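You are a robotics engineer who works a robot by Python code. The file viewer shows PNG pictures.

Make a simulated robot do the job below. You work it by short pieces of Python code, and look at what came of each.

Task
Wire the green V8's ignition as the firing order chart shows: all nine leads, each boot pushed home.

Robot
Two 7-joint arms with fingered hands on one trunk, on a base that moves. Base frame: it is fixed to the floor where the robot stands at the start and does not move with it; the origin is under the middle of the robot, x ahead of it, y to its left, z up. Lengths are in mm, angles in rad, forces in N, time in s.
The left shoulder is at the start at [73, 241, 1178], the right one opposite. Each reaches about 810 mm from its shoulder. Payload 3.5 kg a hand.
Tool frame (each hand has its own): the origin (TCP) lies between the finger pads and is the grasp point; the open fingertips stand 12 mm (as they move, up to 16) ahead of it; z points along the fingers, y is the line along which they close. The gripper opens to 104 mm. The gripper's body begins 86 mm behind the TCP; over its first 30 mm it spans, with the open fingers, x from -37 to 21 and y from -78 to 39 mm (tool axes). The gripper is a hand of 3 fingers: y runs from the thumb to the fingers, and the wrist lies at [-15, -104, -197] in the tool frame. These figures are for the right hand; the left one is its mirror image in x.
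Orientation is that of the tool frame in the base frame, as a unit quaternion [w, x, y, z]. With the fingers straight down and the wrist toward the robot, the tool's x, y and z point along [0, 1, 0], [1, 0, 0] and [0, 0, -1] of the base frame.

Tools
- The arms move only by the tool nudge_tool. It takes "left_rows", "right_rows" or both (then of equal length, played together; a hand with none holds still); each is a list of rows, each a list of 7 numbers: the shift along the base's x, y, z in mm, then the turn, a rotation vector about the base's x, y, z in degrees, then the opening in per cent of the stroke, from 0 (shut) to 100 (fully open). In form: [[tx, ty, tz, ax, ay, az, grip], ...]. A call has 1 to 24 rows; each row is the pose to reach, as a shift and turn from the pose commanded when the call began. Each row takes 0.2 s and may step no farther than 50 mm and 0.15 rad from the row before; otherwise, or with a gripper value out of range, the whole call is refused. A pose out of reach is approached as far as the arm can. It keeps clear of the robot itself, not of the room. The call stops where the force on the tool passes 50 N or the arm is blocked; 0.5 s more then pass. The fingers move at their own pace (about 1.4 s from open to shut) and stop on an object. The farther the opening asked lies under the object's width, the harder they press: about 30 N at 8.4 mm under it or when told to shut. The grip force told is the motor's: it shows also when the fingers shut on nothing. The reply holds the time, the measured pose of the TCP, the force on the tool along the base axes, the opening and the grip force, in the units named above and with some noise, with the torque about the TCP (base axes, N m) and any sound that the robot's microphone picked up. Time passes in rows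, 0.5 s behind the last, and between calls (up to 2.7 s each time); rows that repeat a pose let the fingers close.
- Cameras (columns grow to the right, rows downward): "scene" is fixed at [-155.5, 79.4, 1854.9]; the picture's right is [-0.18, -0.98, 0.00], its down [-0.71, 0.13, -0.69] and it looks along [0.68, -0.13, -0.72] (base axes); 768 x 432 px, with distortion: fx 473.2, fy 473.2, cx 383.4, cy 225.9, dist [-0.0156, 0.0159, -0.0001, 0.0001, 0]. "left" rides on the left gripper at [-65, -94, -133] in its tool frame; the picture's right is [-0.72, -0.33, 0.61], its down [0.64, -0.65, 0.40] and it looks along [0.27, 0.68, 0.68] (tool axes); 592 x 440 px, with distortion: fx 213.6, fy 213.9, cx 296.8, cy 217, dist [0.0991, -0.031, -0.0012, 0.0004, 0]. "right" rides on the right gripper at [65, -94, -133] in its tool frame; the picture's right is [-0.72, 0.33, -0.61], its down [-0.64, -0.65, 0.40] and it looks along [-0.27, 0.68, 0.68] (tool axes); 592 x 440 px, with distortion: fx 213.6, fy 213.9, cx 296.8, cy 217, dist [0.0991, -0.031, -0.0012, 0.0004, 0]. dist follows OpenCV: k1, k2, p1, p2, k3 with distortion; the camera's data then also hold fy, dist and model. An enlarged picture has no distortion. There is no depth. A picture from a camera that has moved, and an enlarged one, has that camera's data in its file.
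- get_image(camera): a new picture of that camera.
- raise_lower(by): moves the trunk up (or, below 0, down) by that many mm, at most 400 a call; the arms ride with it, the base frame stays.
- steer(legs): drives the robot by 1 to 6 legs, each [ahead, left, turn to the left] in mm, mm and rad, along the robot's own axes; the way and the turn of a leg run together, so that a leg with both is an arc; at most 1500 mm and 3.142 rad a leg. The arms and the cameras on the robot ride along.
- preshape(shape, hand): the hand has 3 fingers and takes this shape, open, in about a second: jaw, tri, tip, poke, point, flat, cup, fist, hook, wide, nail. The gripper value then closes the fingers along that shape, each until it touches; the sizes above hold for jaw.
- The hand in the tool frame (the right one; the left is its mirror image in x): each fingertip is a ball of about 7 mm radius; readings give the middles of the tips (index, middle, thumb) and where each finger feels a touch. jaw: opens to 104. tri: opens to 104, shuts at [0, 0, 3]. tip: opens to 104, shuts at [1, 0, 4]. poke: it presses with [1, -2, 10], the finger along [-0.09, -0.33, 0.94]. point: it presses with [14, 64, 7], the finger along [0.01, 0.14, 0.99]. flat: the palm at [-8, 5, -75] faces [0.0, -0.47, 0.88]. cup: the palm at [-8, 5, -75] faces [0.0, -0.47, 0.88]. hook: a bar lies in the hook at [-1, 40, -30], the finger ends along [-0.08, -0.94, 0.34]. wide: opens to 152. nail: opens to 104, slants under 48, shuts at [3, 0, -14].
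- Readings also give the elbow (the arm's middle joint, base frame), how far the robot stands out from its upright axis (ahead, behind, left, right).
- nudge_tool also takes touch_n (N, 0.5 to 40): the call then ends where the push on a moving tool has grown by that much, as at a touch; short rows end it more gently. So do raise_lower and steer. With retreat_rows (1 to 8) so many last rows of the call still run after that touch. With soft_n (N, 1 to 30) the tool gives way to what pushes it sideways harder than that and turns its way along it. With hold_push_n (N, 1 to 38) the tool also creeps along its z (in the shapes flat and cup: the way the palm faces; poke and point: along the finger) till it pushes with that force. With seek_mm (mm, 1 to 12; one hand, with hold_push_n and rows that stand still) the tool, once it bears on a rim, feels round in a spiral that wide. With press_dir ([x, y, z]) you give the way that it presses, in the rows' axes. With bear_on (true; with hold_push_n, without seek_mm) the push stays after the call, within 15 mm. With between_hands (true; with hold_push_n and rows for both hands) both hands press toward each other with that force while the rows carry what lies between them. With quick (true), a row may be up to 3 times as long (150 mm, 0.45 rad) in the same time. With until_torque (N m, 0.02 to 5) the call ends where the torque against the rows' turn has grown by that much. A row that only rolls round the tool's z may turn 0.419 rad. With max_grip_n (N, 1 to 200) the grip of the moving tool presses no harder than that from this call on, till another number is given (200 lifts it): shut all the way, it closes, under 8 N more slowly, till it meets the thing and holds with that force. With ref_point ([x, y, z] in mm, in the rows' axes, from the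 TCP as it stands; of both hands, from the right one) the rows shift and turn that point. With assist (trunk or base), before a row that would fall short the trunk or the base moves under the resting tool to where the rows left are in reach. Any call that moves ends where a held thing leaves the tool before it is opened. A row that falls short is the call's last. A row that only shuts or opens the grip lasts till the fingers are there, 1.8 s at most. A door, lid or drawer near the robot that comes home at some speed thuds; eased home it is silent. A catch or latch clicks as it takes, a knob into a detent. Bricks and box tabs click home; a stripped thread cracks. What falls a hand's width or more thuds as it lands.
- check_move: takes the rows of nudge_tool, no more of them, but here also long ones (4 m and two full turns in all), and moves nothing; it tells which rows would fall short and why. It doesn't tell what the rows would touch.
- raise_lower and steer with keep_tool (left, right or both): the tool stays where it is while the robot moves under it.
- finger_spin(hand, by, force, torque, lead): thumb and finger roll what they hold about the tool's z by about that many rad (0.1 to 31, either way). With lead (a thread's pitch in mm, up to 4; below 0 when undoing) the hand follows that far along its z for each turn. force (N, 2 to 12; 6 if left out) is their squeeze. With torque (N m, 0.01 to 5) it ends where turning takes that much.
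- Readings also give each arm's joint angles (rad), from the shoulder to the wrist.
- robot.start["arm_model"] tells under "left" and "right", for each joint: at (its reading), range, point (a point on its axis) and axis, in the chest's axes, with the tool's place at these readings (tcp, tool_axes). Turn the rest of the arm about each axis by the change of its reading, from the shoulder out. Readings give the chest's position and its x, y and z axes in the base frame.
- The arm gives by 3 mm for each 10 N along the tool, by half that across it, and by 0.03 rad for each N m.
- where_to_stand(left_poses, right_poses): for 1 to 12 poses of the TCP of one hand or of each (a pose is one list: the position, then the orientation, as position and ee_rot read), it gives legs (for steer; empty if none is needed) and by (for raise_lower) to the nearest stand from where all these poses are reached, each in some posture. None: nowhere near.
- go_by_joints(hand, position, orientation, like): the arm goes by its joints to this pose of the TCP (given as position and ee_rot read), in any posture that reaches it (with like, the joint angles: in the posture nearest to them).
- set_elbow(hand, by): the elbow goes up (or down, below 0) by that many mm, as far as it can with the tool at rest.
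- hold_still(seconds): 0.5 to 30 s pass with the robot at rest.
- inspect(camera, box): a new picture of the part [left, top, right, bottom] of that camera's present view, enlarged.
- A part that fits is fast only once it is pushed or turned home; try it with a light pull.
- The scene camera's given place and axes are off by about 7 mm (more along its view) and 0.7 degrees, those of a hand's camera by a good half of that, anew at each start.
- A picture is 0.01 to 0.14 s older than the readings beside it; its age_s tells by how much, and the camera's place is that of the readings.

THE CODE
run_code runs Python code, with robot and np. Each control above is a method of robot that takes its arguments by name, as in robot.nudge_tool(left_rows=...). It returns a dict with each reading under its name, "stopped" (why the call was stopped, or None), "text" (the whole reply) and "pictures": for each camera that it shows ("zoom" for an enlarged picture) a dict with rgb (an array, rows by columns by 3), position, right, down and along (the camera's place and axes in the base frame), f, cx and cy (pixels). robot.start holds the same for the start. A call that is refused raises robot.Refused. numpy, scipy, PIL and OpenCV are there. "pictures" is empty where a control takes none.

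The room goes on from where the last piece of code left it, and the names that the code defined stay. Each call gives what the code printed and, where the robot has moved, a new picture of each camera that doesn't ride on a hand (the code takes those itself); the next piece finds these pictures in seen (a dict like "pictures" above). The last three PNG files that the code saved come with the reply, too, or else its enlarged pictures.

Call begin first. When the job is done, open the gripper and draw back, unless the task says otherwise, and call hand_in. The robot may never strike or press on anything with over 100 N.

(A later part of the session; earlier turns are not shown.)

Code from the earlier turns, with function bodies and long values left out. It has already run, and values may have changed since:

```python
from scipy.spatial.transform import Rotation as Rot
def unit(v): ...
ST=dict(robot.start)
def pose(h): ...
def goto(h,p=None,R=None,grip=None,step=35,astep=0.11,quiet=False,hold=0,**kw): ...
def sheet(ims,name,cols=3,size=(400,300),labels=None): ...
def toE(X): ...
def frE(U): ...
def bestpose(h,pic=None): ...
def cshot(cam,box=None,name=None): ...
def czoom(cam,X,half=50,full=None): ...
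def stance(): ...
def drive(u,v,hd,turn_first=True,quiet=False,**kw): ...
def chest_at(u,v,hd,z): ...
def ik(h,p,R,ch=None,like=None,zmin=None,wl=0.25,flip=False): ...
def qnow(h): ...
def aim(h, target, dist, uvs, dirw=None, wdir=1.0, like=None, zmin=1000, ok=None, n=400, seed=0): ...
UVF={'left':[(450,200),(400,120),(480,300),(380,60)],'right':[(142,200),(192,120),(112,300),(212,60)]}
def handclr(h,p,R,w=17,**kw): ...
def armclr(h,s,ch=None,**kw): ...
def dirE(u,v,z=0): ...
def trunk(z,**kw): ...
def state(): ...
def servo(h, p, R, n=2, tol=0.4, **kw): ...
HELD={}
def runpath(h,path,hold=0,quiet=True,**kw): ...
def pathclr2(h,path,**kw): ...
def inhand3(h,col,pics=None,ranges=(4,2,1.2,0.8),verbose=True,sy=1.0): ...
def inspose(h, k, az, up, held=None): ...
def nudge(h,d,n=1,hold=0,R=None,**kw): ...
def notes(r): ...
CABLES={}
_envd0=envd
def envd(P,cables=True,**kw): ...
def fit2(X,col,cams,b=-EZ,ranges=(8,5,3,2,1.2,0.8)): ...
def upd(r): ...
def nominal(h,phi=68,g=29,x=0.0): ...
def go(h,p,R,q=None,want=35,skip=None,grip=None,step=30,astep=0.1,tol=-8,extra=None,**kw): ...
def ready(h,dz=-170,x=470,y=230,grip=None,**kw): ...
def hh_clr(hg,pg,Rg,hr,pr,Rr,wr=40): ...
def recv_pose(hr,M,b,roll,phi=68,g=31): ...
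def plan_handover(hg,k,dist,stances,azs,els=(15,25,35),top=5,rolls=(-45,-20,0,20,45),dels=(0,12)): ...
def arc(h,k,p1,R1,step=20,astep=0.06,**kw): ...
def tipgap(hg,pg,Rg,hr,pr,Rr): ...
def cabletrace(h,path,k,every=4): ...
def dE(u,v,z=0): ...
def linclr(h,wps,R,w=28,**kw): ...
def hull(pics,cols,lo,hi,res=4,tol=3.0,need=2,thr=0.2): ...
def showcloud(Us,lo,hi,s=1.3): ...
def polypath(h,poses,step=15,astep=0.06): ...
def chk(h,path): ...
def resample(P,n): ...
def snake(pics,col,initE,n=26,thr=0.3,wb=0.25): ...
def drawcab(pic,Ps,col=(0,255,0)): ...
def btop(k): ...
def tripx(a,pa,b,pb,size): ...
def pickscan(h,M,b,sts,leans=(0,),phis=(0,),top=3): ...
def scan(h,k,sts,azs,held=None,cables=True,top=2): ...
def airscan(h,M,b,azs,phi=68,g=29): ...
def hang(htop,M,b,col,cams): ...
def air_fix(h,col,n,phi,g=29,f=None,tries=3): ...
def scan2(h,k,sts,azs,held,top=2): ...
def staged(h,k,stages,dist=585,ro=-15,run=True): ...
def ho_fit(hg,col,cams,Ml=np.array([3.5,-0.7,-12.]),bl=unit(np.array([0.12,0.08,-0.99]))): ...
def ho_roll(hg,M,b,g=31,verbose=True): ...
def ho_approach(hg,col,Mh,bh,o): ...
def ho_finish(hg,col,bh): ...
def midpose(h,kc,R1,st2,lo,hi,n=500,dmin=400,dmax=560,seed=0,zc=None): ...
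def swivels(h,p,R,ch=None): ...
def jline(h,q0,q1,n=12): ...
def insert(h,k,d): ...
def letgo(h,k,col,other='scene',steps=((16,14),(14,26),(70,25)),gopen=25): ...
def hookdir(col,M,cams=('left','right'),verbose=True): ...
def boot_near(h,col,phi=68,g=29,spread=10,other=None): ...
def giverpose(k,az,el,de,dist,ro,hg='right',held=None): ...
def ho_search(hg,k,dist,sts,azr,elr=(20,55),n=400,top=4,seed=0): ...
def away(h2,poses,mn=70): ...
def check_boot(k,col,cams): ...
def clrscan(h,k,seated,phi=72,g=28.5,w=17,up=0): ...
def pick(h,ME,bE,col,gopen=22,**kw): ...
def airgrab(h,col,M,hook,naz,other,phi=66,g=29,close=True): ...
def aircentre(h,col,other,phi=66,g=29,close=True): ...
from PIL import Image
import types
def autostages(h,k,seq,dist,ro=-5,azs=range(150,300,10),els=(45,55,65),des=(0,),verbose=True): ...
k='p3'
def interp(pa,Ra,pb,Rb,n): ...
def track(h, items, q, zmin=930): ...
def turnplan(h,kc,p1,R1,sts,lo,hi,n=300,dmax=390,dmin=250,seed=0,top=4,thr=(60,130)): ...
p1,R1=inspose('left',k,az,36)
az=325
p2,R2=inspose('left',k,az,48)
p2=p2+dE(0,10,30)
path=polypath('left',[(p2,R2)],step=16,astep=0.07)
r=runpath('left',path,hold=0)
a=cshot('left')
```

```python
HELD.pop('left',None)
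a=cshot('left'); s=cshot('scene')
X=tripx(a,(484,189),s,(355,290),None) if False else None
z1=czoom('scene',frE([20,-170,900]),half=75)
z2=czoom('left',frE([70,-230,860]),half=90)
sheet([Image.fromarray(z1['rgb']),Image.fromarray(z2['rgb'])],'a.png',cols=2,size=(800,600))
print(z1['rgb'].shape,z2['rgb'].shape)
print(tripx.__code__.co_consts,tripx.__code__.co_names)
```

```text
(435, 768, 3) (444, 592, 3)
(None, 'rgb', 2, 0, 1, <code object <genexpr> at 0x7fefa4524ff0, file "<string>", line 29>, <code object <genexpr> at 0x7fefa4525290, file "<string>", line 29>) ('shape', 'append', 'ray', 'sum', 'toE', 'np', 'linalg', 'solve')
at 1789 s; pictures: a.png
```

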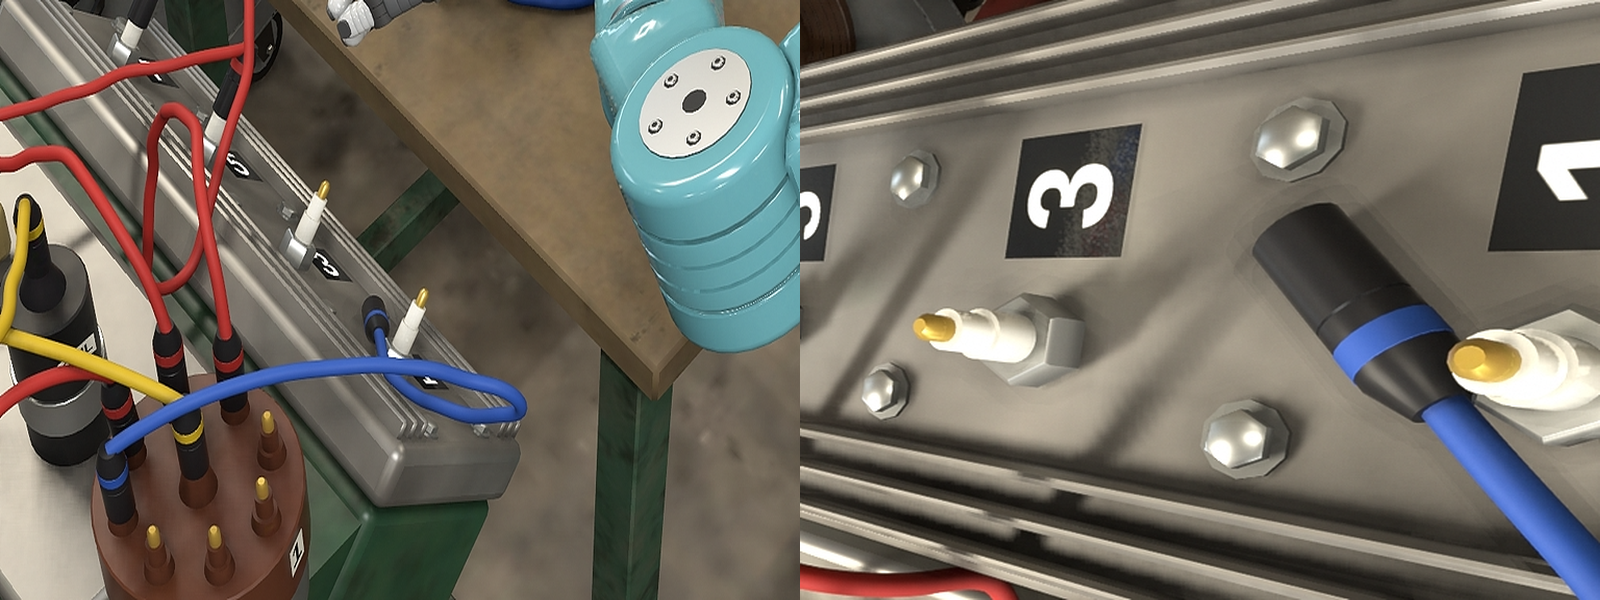

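```python
Xm=tripx(z2,(497,228),z1,(372,300),(800,600)); Xr=tripx(z2,(640,400),z1,(378,335),(800,600))
print(Xm,Xr)
bE=unit(Xm-Xr); print(bE)
f=fit2(frE(Xm)-22*dirE(*bE),'blue',('left','scene'),b=dirE(*bE))
print(toE(f['M']), np.round((toE(f['M']+100*f['b'])-toE(f['M']))/100,2), f['n'],f['N'])
sheet(f['ims'],'a.png',cols=2,size=(500,500))
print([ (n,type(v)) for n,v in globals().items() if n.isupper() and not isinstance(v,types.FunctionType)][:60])
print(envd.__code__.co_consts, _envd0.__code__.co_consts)
```

```text
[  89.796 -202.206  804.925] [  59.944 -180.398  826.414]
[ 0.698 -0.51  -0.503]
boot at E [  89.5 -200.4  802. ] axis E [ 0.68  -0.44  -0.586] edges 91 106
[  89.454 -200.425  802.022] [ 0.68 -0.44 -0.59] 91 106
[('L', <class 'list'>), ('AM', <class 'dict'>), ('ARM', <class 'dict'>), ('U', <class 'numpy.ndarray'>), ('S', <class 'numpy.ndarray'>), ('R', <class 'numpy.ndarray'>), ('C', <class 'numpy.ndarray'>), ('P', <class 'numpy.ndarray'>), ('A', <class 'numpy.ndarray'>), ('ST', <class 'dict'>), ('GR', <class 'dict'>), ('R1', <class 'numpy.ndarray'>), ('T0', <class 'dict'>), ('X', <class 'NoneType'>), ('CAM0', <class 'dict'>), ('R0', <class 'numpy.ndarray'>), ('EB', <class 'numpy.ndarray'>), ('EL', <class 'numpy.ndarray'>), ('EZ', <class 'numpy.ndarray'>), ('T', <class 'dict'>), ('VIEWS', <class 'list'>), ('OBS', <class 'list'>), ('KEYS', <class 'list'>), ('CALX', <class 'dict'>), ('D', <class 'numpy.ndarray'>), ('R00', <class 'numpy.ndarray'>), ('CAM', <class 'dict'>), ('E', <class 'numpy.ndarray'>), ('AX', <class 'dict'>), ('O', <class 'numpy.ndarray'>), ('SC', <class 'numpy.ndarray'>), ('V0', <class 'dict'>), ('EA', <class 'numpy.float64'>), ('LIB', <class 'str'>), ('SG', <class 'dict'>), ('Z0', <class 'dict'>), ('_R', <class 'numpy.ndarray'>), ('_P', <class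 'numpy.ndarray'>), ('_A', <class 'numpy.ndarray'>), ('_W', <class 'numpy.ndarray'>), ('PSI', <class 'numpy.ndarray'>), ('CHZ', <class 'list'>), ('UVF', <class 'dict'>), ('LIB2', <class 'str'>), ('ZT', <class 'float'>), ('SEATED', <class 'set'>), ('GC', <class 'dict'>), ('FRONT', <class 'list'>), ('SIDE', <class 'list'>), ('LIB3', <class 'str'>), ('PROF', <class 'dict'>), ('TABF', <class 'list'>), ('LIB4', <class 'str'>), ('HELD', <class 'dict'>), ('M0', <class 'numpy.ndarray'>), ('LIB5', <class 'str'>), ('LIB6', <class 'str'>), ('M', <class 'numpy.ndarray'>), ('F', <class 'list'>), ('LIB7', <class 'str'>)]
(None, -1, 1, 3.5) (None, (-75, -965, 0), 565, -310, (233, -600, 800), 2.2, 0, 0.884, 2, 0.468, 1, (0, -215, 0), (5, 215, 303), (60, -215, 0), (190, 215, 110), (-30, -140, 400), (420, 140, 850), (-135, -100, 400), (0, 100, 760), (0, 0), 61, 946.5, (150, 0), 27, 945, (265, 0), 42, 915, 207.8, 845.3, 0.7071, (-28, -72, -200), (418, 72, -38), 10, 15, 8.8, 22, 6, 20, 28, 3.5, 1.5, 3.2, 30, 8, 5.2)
at 1789 s; pictures: a.png
```

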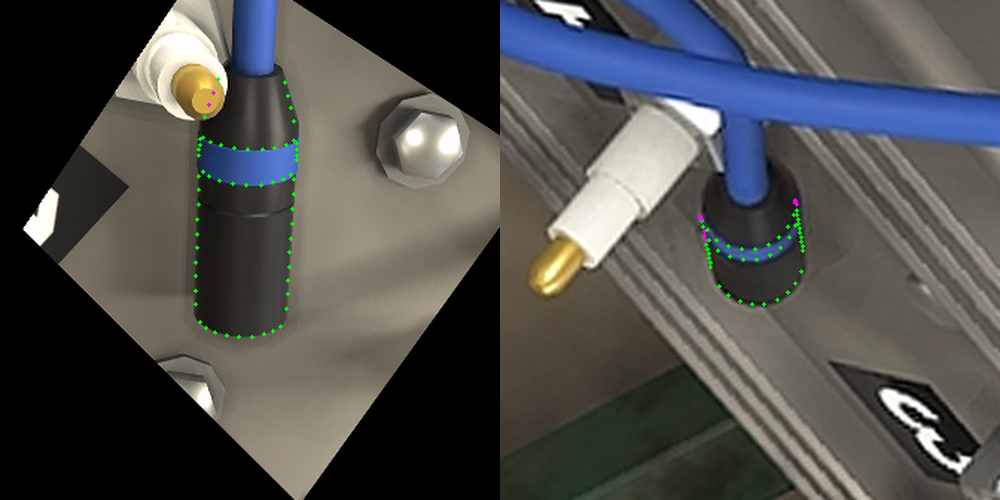

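```python
MB,BB=f['M'].copy(),f['b'].copy()
import re
LIBS=[v for n,v in globals().items() if n.startswith('LIB') and isinstance(v,str)]
def src(name):
    res=None
    for t in LIBS:
        for m in re.finditer(r'^def '+name+r'\(.*?(?=^\S)',t+'\nX',re.S|re.M): res=m.group(0)
    return res
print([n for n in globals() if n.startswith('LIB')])
for n in ('table_pick','tippose','air_close','air_centre','goto','airpose'): print(src(n))
```

```text
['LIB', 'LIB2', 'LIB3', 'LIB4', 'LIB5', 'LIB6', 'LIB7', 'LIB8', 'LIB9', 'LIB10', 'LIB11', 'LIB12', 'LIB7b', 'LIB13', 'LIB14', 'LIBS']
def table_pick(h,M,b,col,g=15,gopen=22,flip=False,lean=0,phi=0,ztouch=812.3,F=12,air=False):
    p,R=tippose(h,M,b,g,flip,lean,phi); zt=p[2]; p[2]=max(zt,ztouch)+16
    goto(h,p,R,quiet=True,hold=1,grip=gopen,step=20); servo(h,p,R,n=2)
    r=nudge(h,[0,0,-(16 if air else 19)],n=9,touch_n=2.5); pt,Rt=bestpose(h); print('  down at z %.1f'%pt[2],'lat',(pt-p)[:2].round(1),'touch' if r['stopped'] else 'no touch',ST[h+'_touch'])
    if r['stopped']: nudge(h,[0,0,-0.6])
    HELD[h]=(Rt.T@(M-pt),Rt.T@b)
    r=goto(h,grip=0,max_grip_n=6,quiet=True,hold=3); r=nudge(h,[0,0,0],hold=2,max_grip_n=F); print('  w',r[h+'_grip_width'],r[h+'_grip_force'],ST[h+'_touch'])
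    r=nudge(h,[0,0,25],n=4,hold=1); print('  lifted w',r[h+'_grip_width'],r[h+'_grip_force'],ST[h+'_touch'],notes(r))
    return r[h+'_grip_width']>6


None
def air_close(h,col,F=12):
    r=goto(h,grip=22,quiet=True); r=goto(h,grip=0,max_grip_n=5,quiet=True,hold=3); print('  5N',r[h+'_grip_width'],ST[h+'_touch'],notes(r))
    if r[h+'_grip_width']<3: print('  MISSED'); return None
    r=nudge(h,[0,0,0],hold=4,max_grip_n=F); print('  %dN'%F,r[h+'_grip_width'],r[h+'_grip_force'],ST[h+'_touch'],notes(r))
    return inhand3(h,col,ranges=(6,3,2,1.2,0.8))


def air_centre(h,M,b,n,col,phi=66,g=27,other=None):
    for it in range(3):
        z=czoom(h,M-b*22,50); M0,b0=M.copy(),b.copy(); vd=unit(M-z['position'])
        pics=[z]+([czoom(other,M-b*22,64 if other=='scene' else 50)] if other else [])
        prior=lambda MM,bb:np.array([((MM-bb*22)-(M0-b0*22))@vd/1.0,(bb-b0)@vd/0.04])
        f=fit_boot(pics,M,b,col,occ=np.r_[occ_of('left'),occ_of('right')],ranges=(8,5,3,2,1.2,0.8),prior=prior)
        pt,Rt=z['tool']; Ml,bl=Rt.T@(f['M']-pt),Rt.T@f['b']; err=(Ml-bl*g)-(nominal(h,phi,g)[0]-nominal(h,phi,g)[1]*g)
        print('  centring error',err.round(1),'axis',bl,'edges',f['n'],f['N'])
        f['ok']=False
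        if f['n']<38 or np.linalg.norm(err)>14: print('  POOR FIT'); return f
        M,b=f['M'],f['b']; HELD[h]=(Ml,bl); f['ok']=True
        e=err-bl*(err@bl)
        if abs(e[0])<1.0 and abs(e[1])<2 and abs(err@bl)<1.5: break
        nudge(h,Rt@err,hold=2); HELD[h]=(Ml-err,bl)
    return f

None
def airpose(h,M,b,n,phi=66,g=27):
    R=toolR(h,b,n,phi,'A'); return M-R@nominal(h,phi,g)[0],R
at 1789 s; pictures: none, as the robot has not moved
```

```python
p,R=pose('left')
r=goto('left',p+dE(-40,-90,130),R,quiet=True,grip=40,step=25)
pl,Rl=pose('left')
o=aim('left',frE([0,-150,920]),380,UVF['left'],dirw=dirE(0.2,0.8,-0.55),like=qnow('left'))
print(o[0],toE(o[1]),np.round(o[3]['q'],1), np.round(qnow('left'),1))
go('left',o[1],o[2],q=o[3]['q'])
a=cshot('left'); s=cshot('scene')
z1=czoom('scene',frE([20,-120,920]),half=80); z2=czoom('left',frE([10,-130,920]),half=150)
sheet([Image.fromarray(z1['rgb']),Image.fromarray(z2['rgb'])],'a.png',cols=2,size=(800,600))
```

```text
0.06522378846600826 [  54.377 -373.507 1050.688] [ 2.   0.8 -2.   2.2  0.9 -1.6  0.1] [ 1.2  0.9 -1.2  2.2  0.3 -1.9 -0.2]
at 1792 s; pictures: scene, a.png
```

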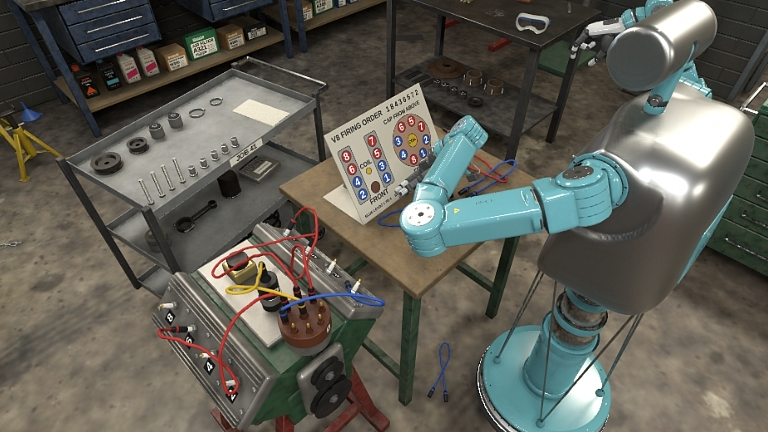

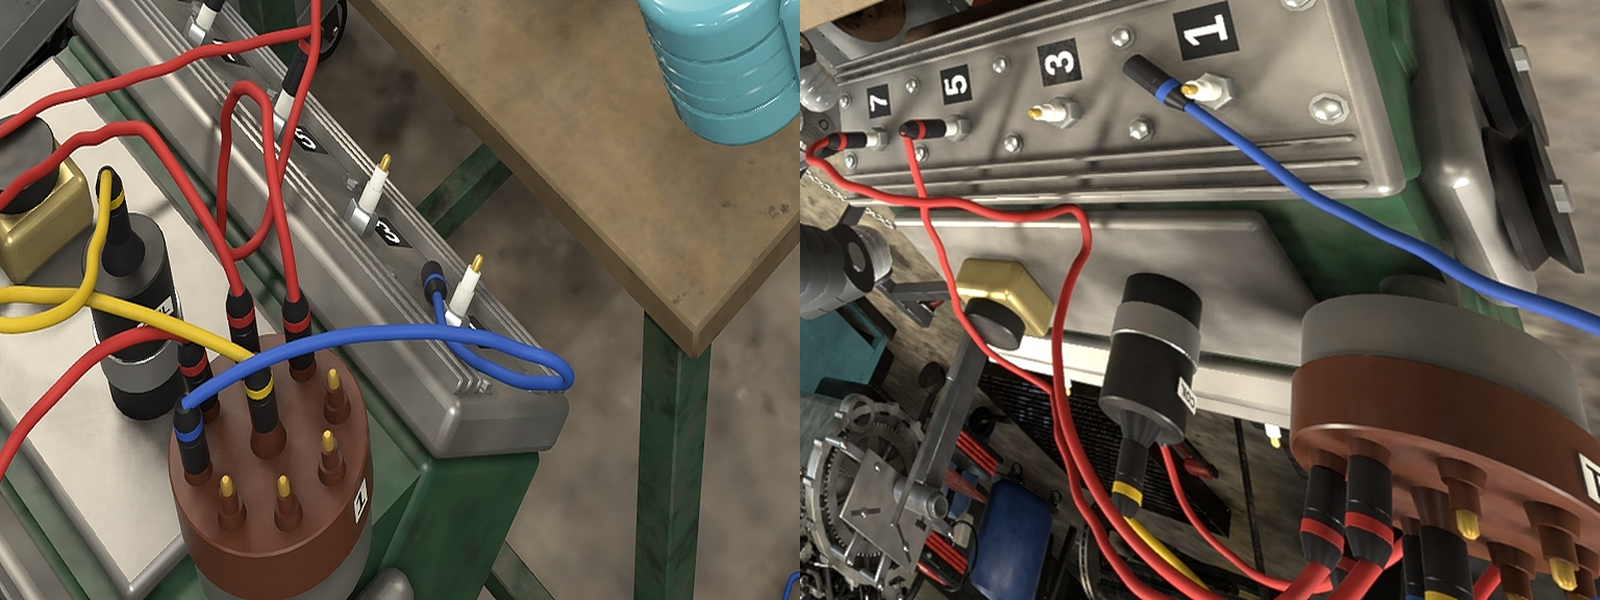

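```python
pics=[a,s]
print(tripx(a,(0,0),s,(0,0),(592,440)) if False else '')
Ar=toE(MB-44*BB)
init=np.array([btop('c3'),[0,0,1045],[-50,-70,1050],[-90,-110,1000],[-40,-130,920],[20,-160,860],Ar])
S=snake([a,s,z1],'blue',init)
sheet([drawcab(p,[S]) for p in (a,z1)],'a.png',cols=2,size=(800,600))
CABLES['3']=S
nrm=dirE(0,0.7071,-0.7071)
def coverpick(h,M,b,g,phi,flip=False,lean=0):
    z=unit(nrm-b*(nrm@b)); sg=1 if h=='right' else -1
    x=-b*sg*(-1 if flip else 1); y=np.cross(z,x); R=np.c_[x,y,z]
    R=Rot.from_rotvec(np.cross(z,b)*np.radians(-phi)).as_matrix()@R   # fingers lean toward the cable end
    R=Rot.from_rotvec(b*np.radians(lean)).as_matrix()@R
    return M-b*g-R[:,2]*3.5,R
res=[]
for phi in (0,15,30):
  for lean in (-15,0,15):
    p,R=coverpick('right',MB,BB,9,phi,False,lean); pp=p-R[:,2]*60
    best=[]
    for st in [(u,v,hd,z) for u in (-400,) for v in (-500,-400,-300,-200,-100) for hd in (-30,-10,10,30) for z in (1150,1220,1290)]:
        ch=chest_at(*st); s0=ik('right',p,R,ch,zmin=880); s1=ik('right',pp,R,ch,zmin=880)
        if s0 and s1: best.append((round(float(min(s0['score'],s1['score'])),2),st,np.round(s0['q'],1).tolist(),round(float(armclr('right',s0,ch)))))
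    best.sort(key=lambda x:-x[0]); print(phi,lean,np.round(handclr('right',p-R[:,2]*12,R,22)),best[:2])
```

```text
cable length 434 [[17, 40, 997], [-16, -5, 1020], [-49, -54, 1023], [-74, -101, 997], [-76, -138, 953], [-47, -151, 916], [-11, -148, 888], [20, -154, 860], [49, -173, 835]]
0 -15 [ 1. 34.] [(0.45, (-400, -400, 30, 1150), [0.6, 0.7, -0.9, 1.8, 0.8, -0.4, 0.7], 60), (0.45, (-400, -400, 30, 1220), [0.7, 0.7, -1.2, 1.5, 0.9, -0.2, 0.7], 60)]
0 0 [ 6. 19.] [(0.45, (-400, -400, 30, 1150), [0.5, 0.7, -0.9, 1.9, -0.3, -0.3, 1.7], 20), (0.45, (-400, -400, 30, 1220), [0.6, 0.7, -1.2, 1.5, 1.8, 0.3, -0.4], 20)]
0 15 [  2. -19.] [(0.45, (-400, -400, 30, 1150), [0.4, 0.6, -0.9, 1.8, -1.3, -0.4, 2.5], -25), (0.45, (-400, -300, 30, 1150), [-0.1, 0.7, -0.4, 1.9, 1.0, 0.2, 0.2], -25)]
15 -15 [-9. 17.] [(0.45, (-400, -400, 30, 1150), [0.6, 0.7, -0.9, 1.6, 1.8, -0.3, -0.2], 22), (0.45, (-400, -300, 30, 1150), [0.2, 0.7, -0.3, 1.8, 1.8, -0.6, -0.3], 22)]
15 0 [  2. -11.] [(0.45, (-400, -400, 30, 1150), [0.5, 0.7, -0.9, 1.6, 0.1, 0.1, 1.4], -17), (0.45, (-400, -300, 30, 1150), [0.1, 0.7, -0.3, 1.8, 2.3, -0.4, -0.9], -17)]
15 15 [  1. -56.] [(0.44, (-400, -400, 30, 1150), [0.4, 0.6, -0.9, 1.6, -2.4, -0.4, -2.6], -61), (0.44, (-400, -400, 30, 1220), [0.5, 0.5, -1.1, 1.2, -2.4, -0.7, -2.4], -61)]
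30 -15 [ -6. -19.] [(0.45, (-400, -300, 30, 1150), [0.3, 0.7, -0.5, 1.5, 2.4, -0.8, -0.7], -23), (0.45, (-400, -200, 30, 1150), [0.1, 0.7, -0.1, 1.5, 2.3, -1.1, -0.7], -23)]
30 0 [ -1. -56.] [(0.44, (-400, -300, 30, 1150), [0.1, 0.5, -0.2, 1.5, 2.4, -0.8, -1.0], -60), (0.44, (-400, -200, 10, 1150), [0.5, 0.4, -0.5, 1.2, 2.3, -1.1, -0.9], -60)]
30 15 [ -1. -98.] [(0.43, (-400, -400, 30, 1150), [0.7, 0.6, -1.3, 1.3, -2.4, -0.8, -2.2], -100), (0.43, (-400, -300, 30, 1220), [0.2, 0.2, -0.0, 0.9, 2.4, -1.2, -1.4], -100)]
at 1792 s; pictures: a.png
```

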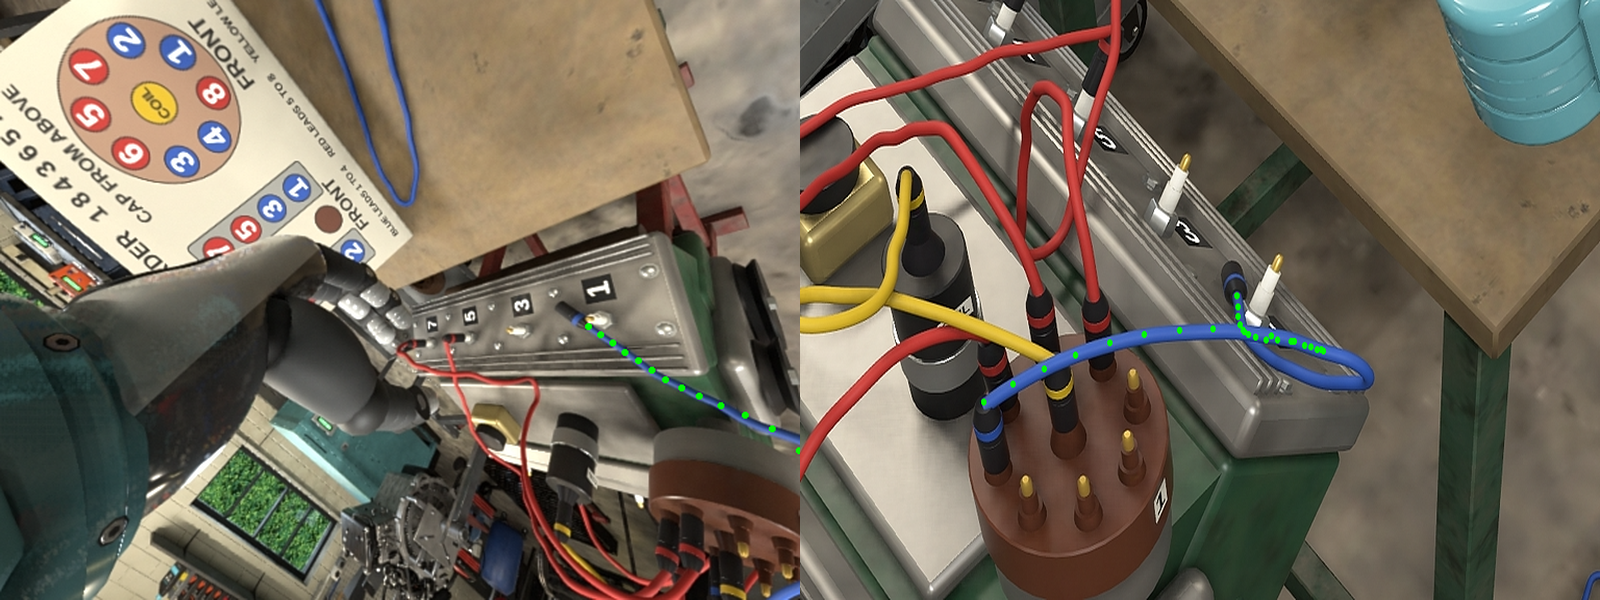

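```python
def axE(R): return np.round(np.array([toE(100*R[:,i])-toE(np.zeros(3)) for i in range(3)])/100,2).tolist()
for phi in (0,-12):
  for lean in (-12,-5):
    p,R=coverpick('right',MB,BB,9,phi,False,lean); pp=p-R[:,2]*60
    best=[]
    for st in [(u,v,hd,z) for u in (-400,-440) for v in (-550,-500,-450,-400,-300,-200) for hd in (-10,10,30,45) for z in (1150,1220,1290)]:
        ch=chest_at(*st); s0=ik('right',p,R,ch,zmin=880); s1=ik('right',pp,R,ch,zmin=880)
        if s0 and s1: best.append((round(float(min(s0['score'],s1['score'])-max(0,s0['q'][5]+0.7)*0.3),2),st,np.round(s0['q'],1).tolist(),round(float(armclr('right',s0,ch)))))
    best.sort(key=lambda x:-x[0]); print(phi,lean,np.round(handclr('right',p-R[:,2]*12,R,22)),axE(R),best[:3])
hg=(np.array([3,0.5,-5.]),unit(np.array([0.24,0.07,-0.97])))
print(axE(giverpose('c3',257,48,-2,440,5,held=hg)[1]))
```

```text
0 -12 [ 2. 37.] [[-0.68, 0.44, 0.59], [0.7, 0.63, 0.34], [-0.22, 0.64, -0.74]] [(0.45, (-400, -200, 30, 1150), [-0.2, 0.7, 0.1, 2.0, 1.6, -0.7, -0.3], 53), (0.45, (-440, -200, 30, 1150), [-0.1, 0.7, 0.1, 1.9, 1.6, -0.8, -0.4], 53), (0.45, (-440, -200, 30, 1220), [0.0, 0.7, -0.1, 1.6, 1.8, -0.7, -0.7], 53)]
0 -5 [ 5. 29.] [[-0.68, 0.44, 0.59], [0.72, 0.55, 0.43], [-0.13, 0.71, -0.69]] [(0.44, (-440, -200, 45, 1290), [-0.3, 0.6, 0.1, 1.3, 2.4, -0.7, -1.3], 35), (0.43, (-440, -200, 30, 1290), [0.1, 0.6, -0.3, 1.2, 2.3, -0.6, -1.3], 35), (0.42, (-400, -200, 10, 1290), [0.5, 0.5, -0.8, 1.0, 2.4, -0.6, -1.3], 35)]
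-12 -12 [ 2. 45.] [[-0.71, 0.56, 0.42], [0.7, 0.63, 0.34], [-0.07, 0.53, -0.84]] [(0.45, (-400, -550, 45, 1150), [0.9, 0.6, -1.1, 1.8, 0.1, -0.7, 1.5], 77), (0.45, (-400, -500, 45, 1150), [0.6, 0.7, -0.8, 1.9, 0.1, -0.7, 1.2], 69), (0.45, (-440, -200, 30, 1150), [-0.1, 0.7, 0.1, 2.0, 1.2, -0.7, -0.1], 67)]
-12 -5 [ 5. 49.] [[-0.69, 0.58, 0.43], [0.72, 0.55, 0.43], [0.01, 0.6, -0.8]] [(0.45, (-400, -550, 45, 1150), [0.8, 0.6, -1.1, 1.8, -0.2, -0.8, 1.7], 58), (0.45, (-400, -500, 45, 1150), [0.5, 0.7, -0.8, 1.9, -0.2, -0.7, 1.5], 58), (0.44, (-440, -550, 45, 1150), [0.9, 0.7, -1.2, 1.7, -0.2, -0.7, 1.7], 58)]
[[-0.99, -0.02, 0.1], [0.07, 0.67, 0.74], [-0.08, 0.74, -0.66]]
at 1792 s; pictures: none, as the robot has not moved
```

```python
CABLES['3']=np.array([frE(x) for x in [btop('c3'),[-16,-5,1022],[-55,-60,1028],[-95,-120,1000],[-95,-140,965],[-50,-145,920],[-11,-148,888],[20,-154,860],[49,-173,835]]])
p,R=pose('left'); goto('left',p+dE(-60,-40,120),R,quiet=True)
trunk(1380)
ready('left',dz=-70,x=400,y=380,grip=46)
ready('right',dz=-150,x=400,y=260,grip=22)
state()
drive(-430,-260,25)
state()
p,R=coverpick('right',MB,BB,9,-6,False,-8)
for z in (1170,1220,1270):
    s0=ik('right',p,R,chest_at(*stance(),z),zmin=880); print(z,s0['score'],np.round(s0['q'],2))
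```

```text
t 1800 stance [-405. -677.   -0.] chest z 1382.6
  L E [  -4.7 -299.3 1310.7] F [0.5, 0.4, 0.4] w 46.6 gf 0.0 q [ 1.58  1.72 -1.22  2.12  1.77 -0.95 -0.  ]
  R E [  -8.5 -938.6 1234.1] F [0.1, -0.5, -0.5] w 24.4 gf 0.1 q [ 0.29  1.01  0.06  2.45  1.09 -1.37  0.38]
stance [-432.445 -266.081   26.417] stop None t 1804.8 []
t 1805 stance [-432. -266.   26.] chest z 1383.1
  L E [-245.9  252.5 1311.5] F [-0.8, 0.3, 0.2] w 46.6 gf 0.1 q [ 1.58  1.72 -1.22  2.12  1.77 -0.95 -0.  ]
  R E [  35.2 -322.9 1232.8] F [0.0, 0.0, -0.4] w 24.3 gf 0.1 q [ 0.29  1.01  0.06  2.45  1.09 -1.37  0.38]
1170 0.44925292063382977 [ 0.18  0.72 -0.37  1.86  1.22 -0.47 -0.02]
1220 0.44962372171875603 [ 0.23  0.71 -0.53  1.65  1.51 -0.34 -0.33]
1270 0.449643303053523 [ 0.36  0.71 -0.8   1.4   2.29 -0.22 -1.05]
at 1805 s; pictures: scene
```

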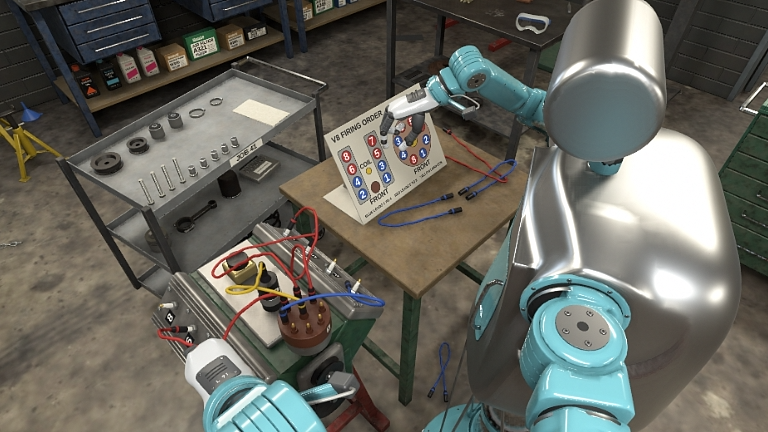

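```python
trunk(1175)
p,R=coverpick('right',MB,BB,9,-6,False,-8)
pp=p-R[:,2]*75
s0=ik('right',pp,R,like=qnow('right'),zmin=880); print(s0['score'],np.round(s0['q'],2))
go('right',pp,R,q=s0['q'],grip=24)
state()
f=fit2(MB-22*BB,'blue',('right','scene'),b=BB)
print(f['n'],f['N'], toE(MB))
a=cshot('right')
sheet(f['ims']+[Image.fromarray(a['rgb'])],'a.png',cols=3,size=(500,450))
```

```text
* the right hand was carried 15.0 mm aside 
0.3105153753403106 [ 0.06  0.71 -0.05  1.98  1.34 -0.7  -0.08]
t 1810 stance [-432. -266.   26.] chest z 1175.1
  L E [-244.6  252.4 1103. ] F [0.0, -0.3, 0.5] w 46.6 gf 0.1 q [ 1.24  1.97 -0.86  2.24  1.98 -0.76 -0.12]
  R E [  93.2 -245.2  866.2] F [0.0, -0.4, -0.1] w 26.6 gf 0.0 q [ 0.06  0.7  -0.05  1.97  1.35 -0.71 -0.1 ]
boot at E [  89.8 -200.7  801.8] axis E [ 0.683 -0.451 -0.574] edges 106 107
106 107 [  89.454 -200.425  802.022]
at 1810 s; pictures: scene, a.png
```

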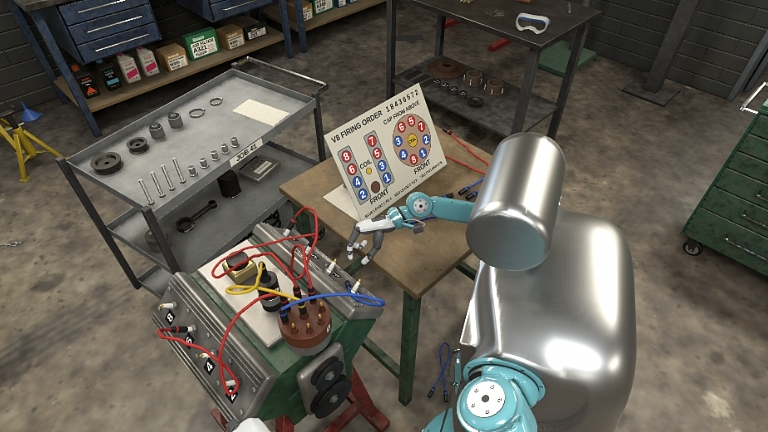

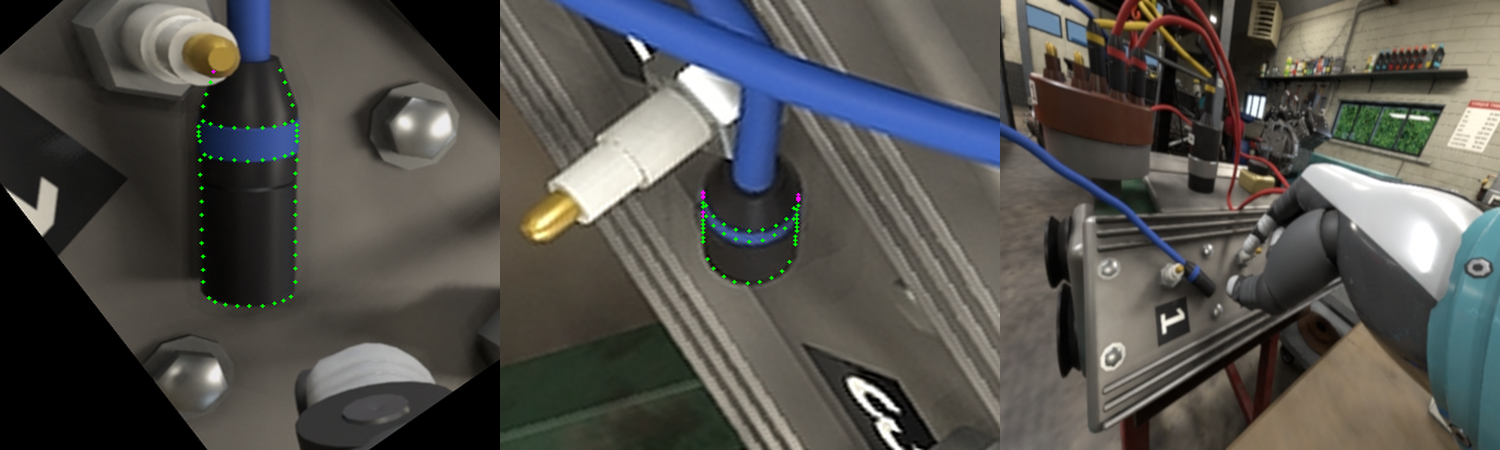

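```python
MB,BB=f['M'].copy(),f['b'].copy()
h='right'
p,R=coverpick('right',MB,BB,9.5,-4,False,-4)
pp=p-R[:,2]*16
goto(h,pp,R,quiet=True,hold=1,grip=22,step=15); servo(h,pp,R,n=2)
r=nudge(h,R[:,2]*17.5,n=9,touch_n=2.5); pt,Rt=bestpose(h); print('offset',(R.T@(pt-p)).round(1),r['stopped'],ST[h+'_touch'])
if r['stopped']: nudge(h,-R[:,2]*0.6)
z=czoom('right',MB-15*BB,50); Image.fromarray(z['rgb']).save('a.png')
```

```text
offset [ 0.6 -0.8 -1.1] stopped in row 9 (right hand): the force on the tool changed by as much as was asked; the commanded pose now lies on the row's line, as far along as the tool got [[2.8, 20.0, 11.7], None, None]
at 1815 s; pictures: scene, a.png
```

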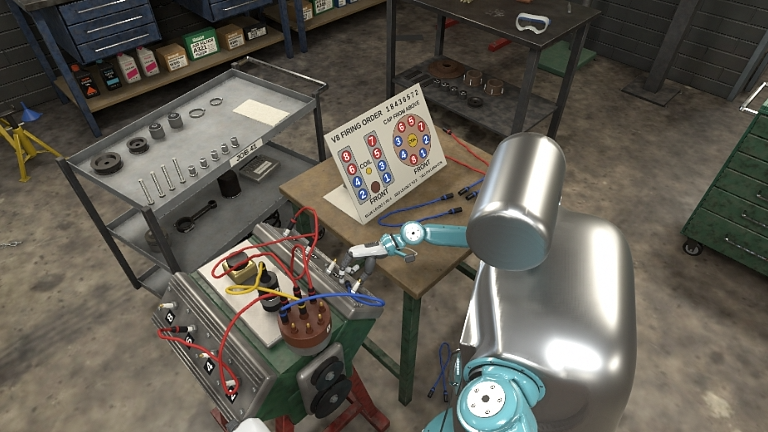

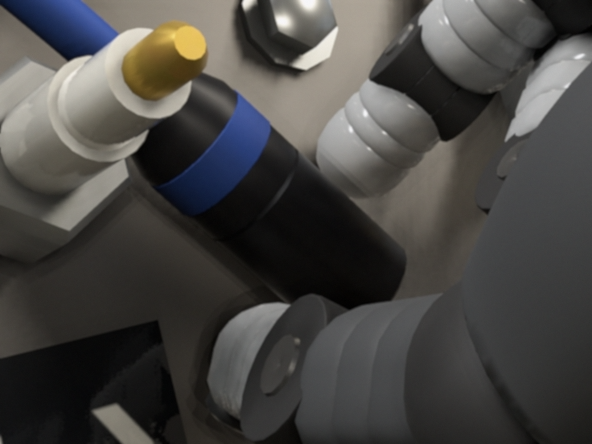

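```python
nudge(h,R[:,2]*0.6-R[:,0]*1.5)
pt,Rt=bestpose(h); HELD[h]=(Rt.T@(MB-pt),Rt.T@BB)
r=goto(h,grip=0,max_grip_n=6,quiet=True,hold=3); r=nudge(h,[0,0,0],hold=2,max_grip_n=9); print('w',r[h+'_grip_width'],r[h+'_grip_force'],ST[h+'_touch'])
r=nudge(h,-R[:,2]*25,n=5,hold=1); print('lifted w',r[h+'_grip_width'],r[h+'_grip_force'],ST[h+'_touch'],notes(r))
f=inhand3(h,'blue',ranges=(8,5,3,2,1.2,0.8))
z=czoom('right',bestpose(h)[0],60); Image.fromarray(z['rgb']).save('a.png')
```

```text
w 8.7 8.9 [[0.9, 7.8, 3.7], None, [0.4, -8.3, 3.9]]
lifted w 8.7 9.0 [[1.5, 8.3, 3.5], None, [0.2, -7.9, 3.3]] []
  right mouth [-7.2  0.3  6.5] axis [-0.991  0.047  0.125] held at s=8.4 c [ 1.1 -0.1  5.4] edges 41 49 moved 1.1 mm 4.1 deg
at 1820 s; pictures: scene, a.png
```

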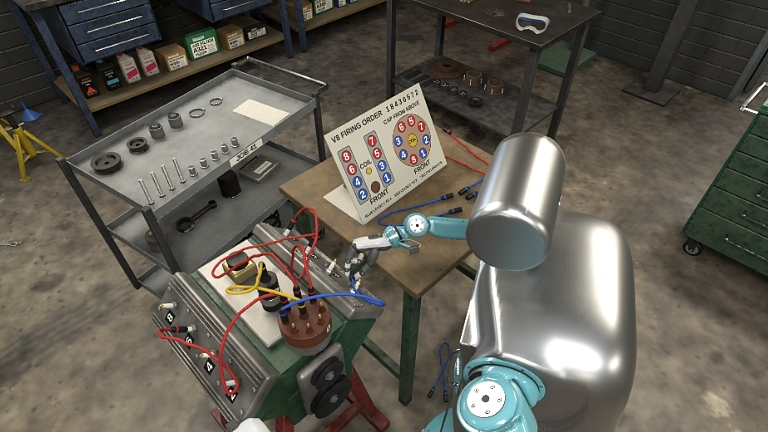

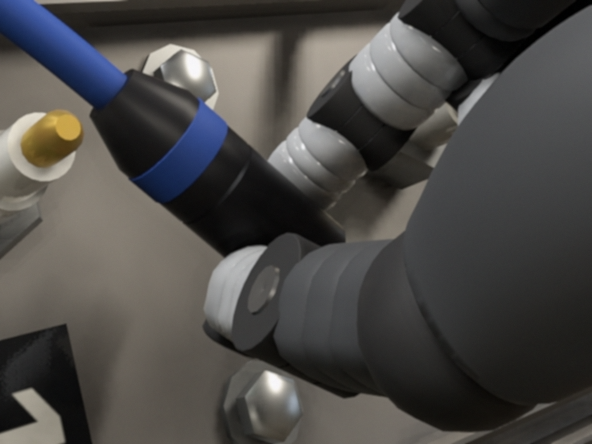

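```python
p,R=pose('right')
r=goto('right',p+dE(-15,-45,70),R,quiet=True,step=15); print(r['right_grip_width'],notes(r))
CABLES.pop('3',None)
print(src('recv_pose')); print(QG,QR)
def combo(kc,kp,azp,sts,azr,elr,dist,n=600,seed=0,g=24.5,held=None,top=5,phi=72):
    rng=np.random.default_rng(seed); out=[]; hl=nominal('left',phi,g)
    held=held or (np.array([2.,0.5,-5.]),unit(np.array([0.2,0.05,-0.97])))
    p1,R1=inspose('left',kp,azp,36,hl); p0_,R0_=inspose('left',kp,azp,0,hl)
    good=[]
    for st in sts:
        ch=chest_at(*st); s=ik('left',p0_,R0_,ch,zmin=900)
        if s and s['score']>0.33 and s['q'][1]<1.3: good.append((st,ch))
    print(len(good),'stances reach the plug')
    for i in range(n):
        st,ch=good[rng.integers(len(good))]
        a,e,de,ro=rng.uniform(*azr),rng.uniform(*elr),rng.uniform(-12,12),rng.uniform(-50,50)
        pg,Rg=giverpose(kc,a,e,de,dist,ro,held=held); s=ik('right',pg,Rg,ch,zmin=1000,like=QG['right'] if isinstance(QG,dict) else QG,wl=0.04)
        if s is None or s['score']<0.3 or s['q'][5]>-0.3: continue
        M=pg+Rg@held[0]; b=Rg@held[1]
        for rr in (-30,-10,10,30):
            pr,Rr,nn=recv_pose('left',M,b,rr,phi,g)
            s1=ik('left',pr,Rr,ch,zmin=1000,like=QR['left'] if isinstance(QR,dict) else QR,wl=0.04)
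            if s1 is None or s1['score']<0.3 or s1['q'][1]>1.3: continue
            c=hh_clr('right',pg,Rg,'left',pr,Rr,46)
            ang=np.degrees(np.linalg.norm(Rot.from_matrix(R1@Rr.T).as_rotvec()))
            out.append(dict(sc=min(s['score'],s1['score'])+0.03*min(c,5)-ang/600,st=st,a=a,e=e,de=de,ro=ro,rr=rr,c=c,ang=ang,qg=s['q'],qr=s1['q'],pg=pg,pr=pr,Rr=Rr,cl=min(handclr('left',pr,Rr,46)),ca=armclr('left',s1,ch)))
    out=[o for o in out if o['cl']>45 and o['ca']>40]
    out.sort(key=lambda o:-o['sc'])
    for o in out[:top]: print('%.2f'%o['sc'],o['st'],np.round([o[x] for x in ('a','e','de','ro','rr','c','ang','cl','ca')]),np.round(o['qg'],1),np.round(o['qr'],1),np.round(toE(o['pg'])))
    return out
sts=[(u,v,hd,z) for u in (-400,-440) for v in (-620,-540,-460,-380) for hd in (-10,5,20,35) for z in (1240,1290,1340)]
out=combo('c3','p3',272,sts,(250,295),(15,50),440,n=2500,top=8)
```

```text
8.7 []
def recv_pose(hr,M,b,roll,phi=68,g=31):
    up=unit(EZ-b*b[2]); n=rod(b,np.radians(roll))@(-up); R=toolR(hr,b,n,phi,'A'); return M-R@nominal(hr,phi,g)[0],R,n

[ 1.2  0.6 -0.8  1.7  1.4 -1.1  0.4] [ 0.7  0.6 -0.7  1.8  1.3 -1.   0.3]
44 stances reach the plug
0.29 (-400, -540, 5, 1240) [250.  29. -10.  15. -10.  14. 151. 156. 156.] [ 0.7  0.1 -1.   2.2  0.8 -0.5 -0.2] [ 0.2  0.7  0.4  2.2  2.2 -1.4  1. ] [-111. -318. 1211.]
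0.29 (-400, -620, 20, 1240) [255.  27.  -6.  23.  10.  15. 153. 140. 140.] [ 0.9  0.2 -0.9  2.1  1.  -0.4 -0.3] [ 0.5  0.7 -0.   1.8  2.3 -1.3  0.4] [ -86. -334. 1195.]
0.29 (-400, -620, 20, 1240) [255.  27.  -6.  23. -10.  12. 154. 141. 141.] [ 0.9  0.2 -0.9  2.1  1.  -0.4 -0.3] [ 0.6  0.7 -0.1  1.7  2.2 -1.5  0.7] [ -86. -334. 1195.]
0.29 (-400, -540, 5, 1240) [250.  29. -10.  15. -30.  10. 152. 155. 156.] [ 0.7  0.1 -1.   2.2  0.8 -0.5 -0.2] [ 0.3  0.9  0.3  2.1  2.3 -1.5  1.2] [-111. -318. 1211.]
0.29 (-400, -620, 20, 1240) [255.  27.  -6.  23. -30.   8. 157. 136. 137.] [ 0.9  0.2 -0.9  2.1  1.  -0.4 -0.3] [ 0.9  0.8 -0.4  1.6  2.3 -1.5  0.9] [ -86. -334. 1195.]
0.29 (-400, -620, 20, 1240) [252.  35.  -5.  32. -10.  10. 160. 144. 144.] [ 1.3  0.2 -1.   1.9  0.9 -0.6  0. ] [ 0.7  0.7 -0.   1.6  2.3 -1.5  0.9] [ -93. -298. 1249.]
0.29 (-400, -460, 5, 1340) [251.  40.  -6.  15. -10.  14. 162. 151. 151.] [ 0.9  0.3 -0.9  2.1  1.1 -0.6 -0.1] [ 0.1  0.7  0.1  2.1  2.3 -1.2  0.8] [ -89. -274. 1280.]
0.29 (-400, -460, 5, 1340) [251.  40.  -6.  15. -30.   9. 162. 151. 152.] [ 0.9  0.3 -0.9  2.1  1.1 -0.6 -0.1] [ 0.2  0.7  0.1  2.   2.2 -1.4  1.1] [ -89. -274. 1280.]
at 1821 s; pictures: scene
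```

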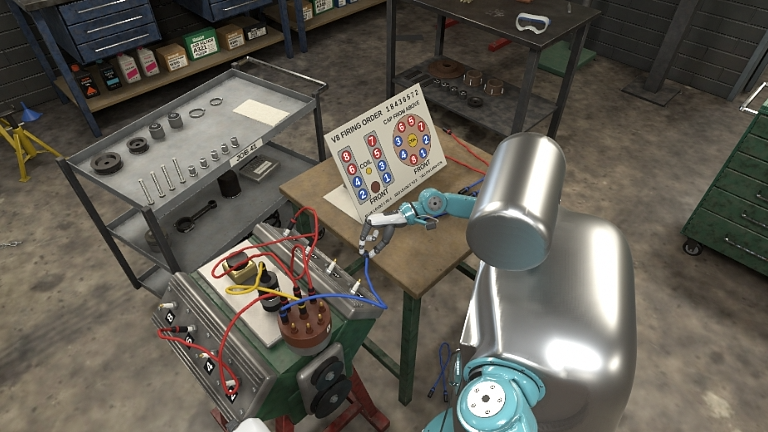

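```python
print(src('ready'))
r=upd(robot.raise_lower(by=1255-ST['chest position'][2],keep_tool='right'))
hg=(np.array([2.,0.5,-5.]),unit(np.array([0.2,0.05,-0.97])))
st2=(-405,-590,13)
pg,Rg=giverpose('c3',257,31,-6,440,18,held=hg); print(toE(pg),axE(Rg))
p0,R0=pose('right'); print(toE(p0),axE(R0))
zc=ST['chest position'][2]
for t in (0.3,0.5,0.7,1):
    pm,Rm=interp(p0,R0,pg,Rg,10)[int(t*10)-1]
    print(t,np.round(toE(pm)),round(np.linalg.norm(pm-frE(btop('c3')))),[None if s is None else (round(float(s['score']),2),np.round(s['q'],1).tolist()) for s in (ik('right',pm,Rm,chest_at(*stance(),zc),like=qnow('right')),ik('right',pm,Rm,chest_at(*st2,zc),like=qnow('right')))])
state()
```

```text
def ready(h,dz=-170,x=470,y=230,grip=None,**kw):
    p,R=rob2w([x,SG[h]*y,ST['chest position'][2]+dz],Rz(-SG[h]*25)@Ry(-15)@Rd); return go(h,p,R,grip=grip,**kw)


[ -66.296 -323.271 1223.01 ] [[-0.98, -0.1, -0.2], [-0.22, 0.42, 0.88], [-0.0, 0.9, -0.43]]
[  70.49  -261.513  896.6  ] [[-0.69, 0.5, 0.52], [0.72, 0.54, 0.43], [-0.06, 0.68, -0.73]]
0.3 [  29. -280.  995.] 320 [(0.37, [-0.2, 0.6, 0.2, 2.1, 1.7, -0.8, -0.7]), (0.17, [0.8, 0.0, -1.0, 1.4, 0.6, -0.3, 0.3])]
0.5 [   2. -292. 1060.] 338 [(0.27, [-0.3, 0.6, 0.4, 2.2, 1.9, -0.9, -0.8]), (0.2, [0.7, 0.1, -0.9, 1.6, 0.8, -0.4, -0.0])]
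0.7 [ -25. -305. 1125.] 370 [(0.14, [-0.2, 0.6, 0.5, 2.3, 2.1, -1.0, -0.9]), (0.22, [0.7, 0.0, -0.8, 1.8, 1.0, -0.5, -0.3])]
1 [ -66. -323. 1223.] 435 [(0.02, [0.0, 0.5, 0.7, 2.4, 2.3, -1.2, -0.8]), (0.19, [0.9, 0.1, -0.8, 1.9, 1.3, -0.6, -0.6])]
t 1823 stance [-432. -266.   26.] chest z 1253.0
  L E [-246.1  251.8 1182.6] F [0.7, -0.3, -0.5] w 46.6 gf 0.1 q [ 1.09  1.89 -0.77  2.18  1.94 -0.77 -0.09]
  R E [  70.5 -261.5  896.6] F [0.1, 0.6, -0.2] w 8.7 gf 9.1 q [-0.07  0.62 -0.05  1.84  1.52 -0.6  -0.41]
at 1823 s; pictures: scene
```

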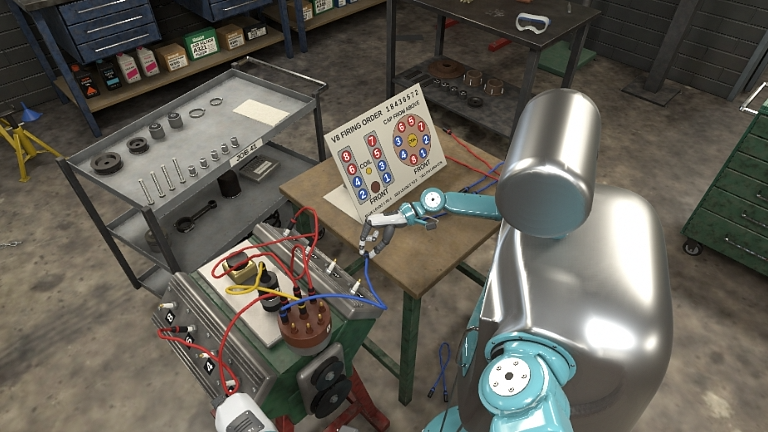

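```python
pm,Rm=interp(p0,R0,pg,Rg,10)[4]; pm=pm+dE(20,-10,20)
path=polypath('right',[(pm,Rm)],step=20,astep=0.07); print(chk('right',path)[:30] if isinstance(chk('right',path),str) else '')
r=runpath('right',path); print(r['right_grip_width'],notes(r))
ready('left',dz=110,x=500,y=300,grip=46)
state()
r=drive(*st2,turn_first=False,keep_tool='right')
path=polypath('right',[(pg,Rg)],step=20,astep=0.07); c=chk('right',path); print(c)
r=runpath('right',path,hold=2); print(r['right_grip_width'],notes(r))
state()
a=cshot('right'); b=cshot('left'); Image.fromarray(np.hstack([b['rgb'],a['rgb']])).save('a.png')
```

```text
every row is in reach
right fi
7.7 []
t 1828 stance [-432. -266.   26.] chest z 1253.1
  L E [-116.2  224.2 1361.6] F [0.0, 0.2, -0.1] w 46.6 gf 0.0 q [ 1.74  0.9  -0.62  1.63  1.42 -1.7   0.22]
  R E [  22.5 -301.6 1079.7] F [-0.8, 0.2, -1.2] w 7.6 gf 9.1 q [-0.2   0.67  0.39  2.18  1.99 -0.88 -0.8 ]
stance [-411.996 -584.347   12.265] stop None t 1837.0 [('right_touch', [[0.9, 5.7, 4.2], None, [-0.2, -8.6, 3.1]])]
every row is in reach
right fingertips at the last pose, as now bent (base frame): [[606.0, -167.0, 1231.0], [650.0, -209.0, 1248.0], [615.0, -171.0, 1213.0]]
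6.9 []
t 1839 stance [-412. -584.   12.] chest z 1255.7
  L E [  17.9 -190.  1362.1] F [-0.7, -0.1, -0.8] w 46.6 gf 0.0 q [ 1.73  0.9  -0.61  1.64  1.42 -1.7   0.22]
  R E [ -66.7 -324.4 1223.7] F [0.2, 0.6, -1.6] w 6.9 gf 9.3 q [ 0.94  0.13 -0.88  1.89  1.38 -0.49 -0.59]
at 1840 s; pictures: scene, a.png
```

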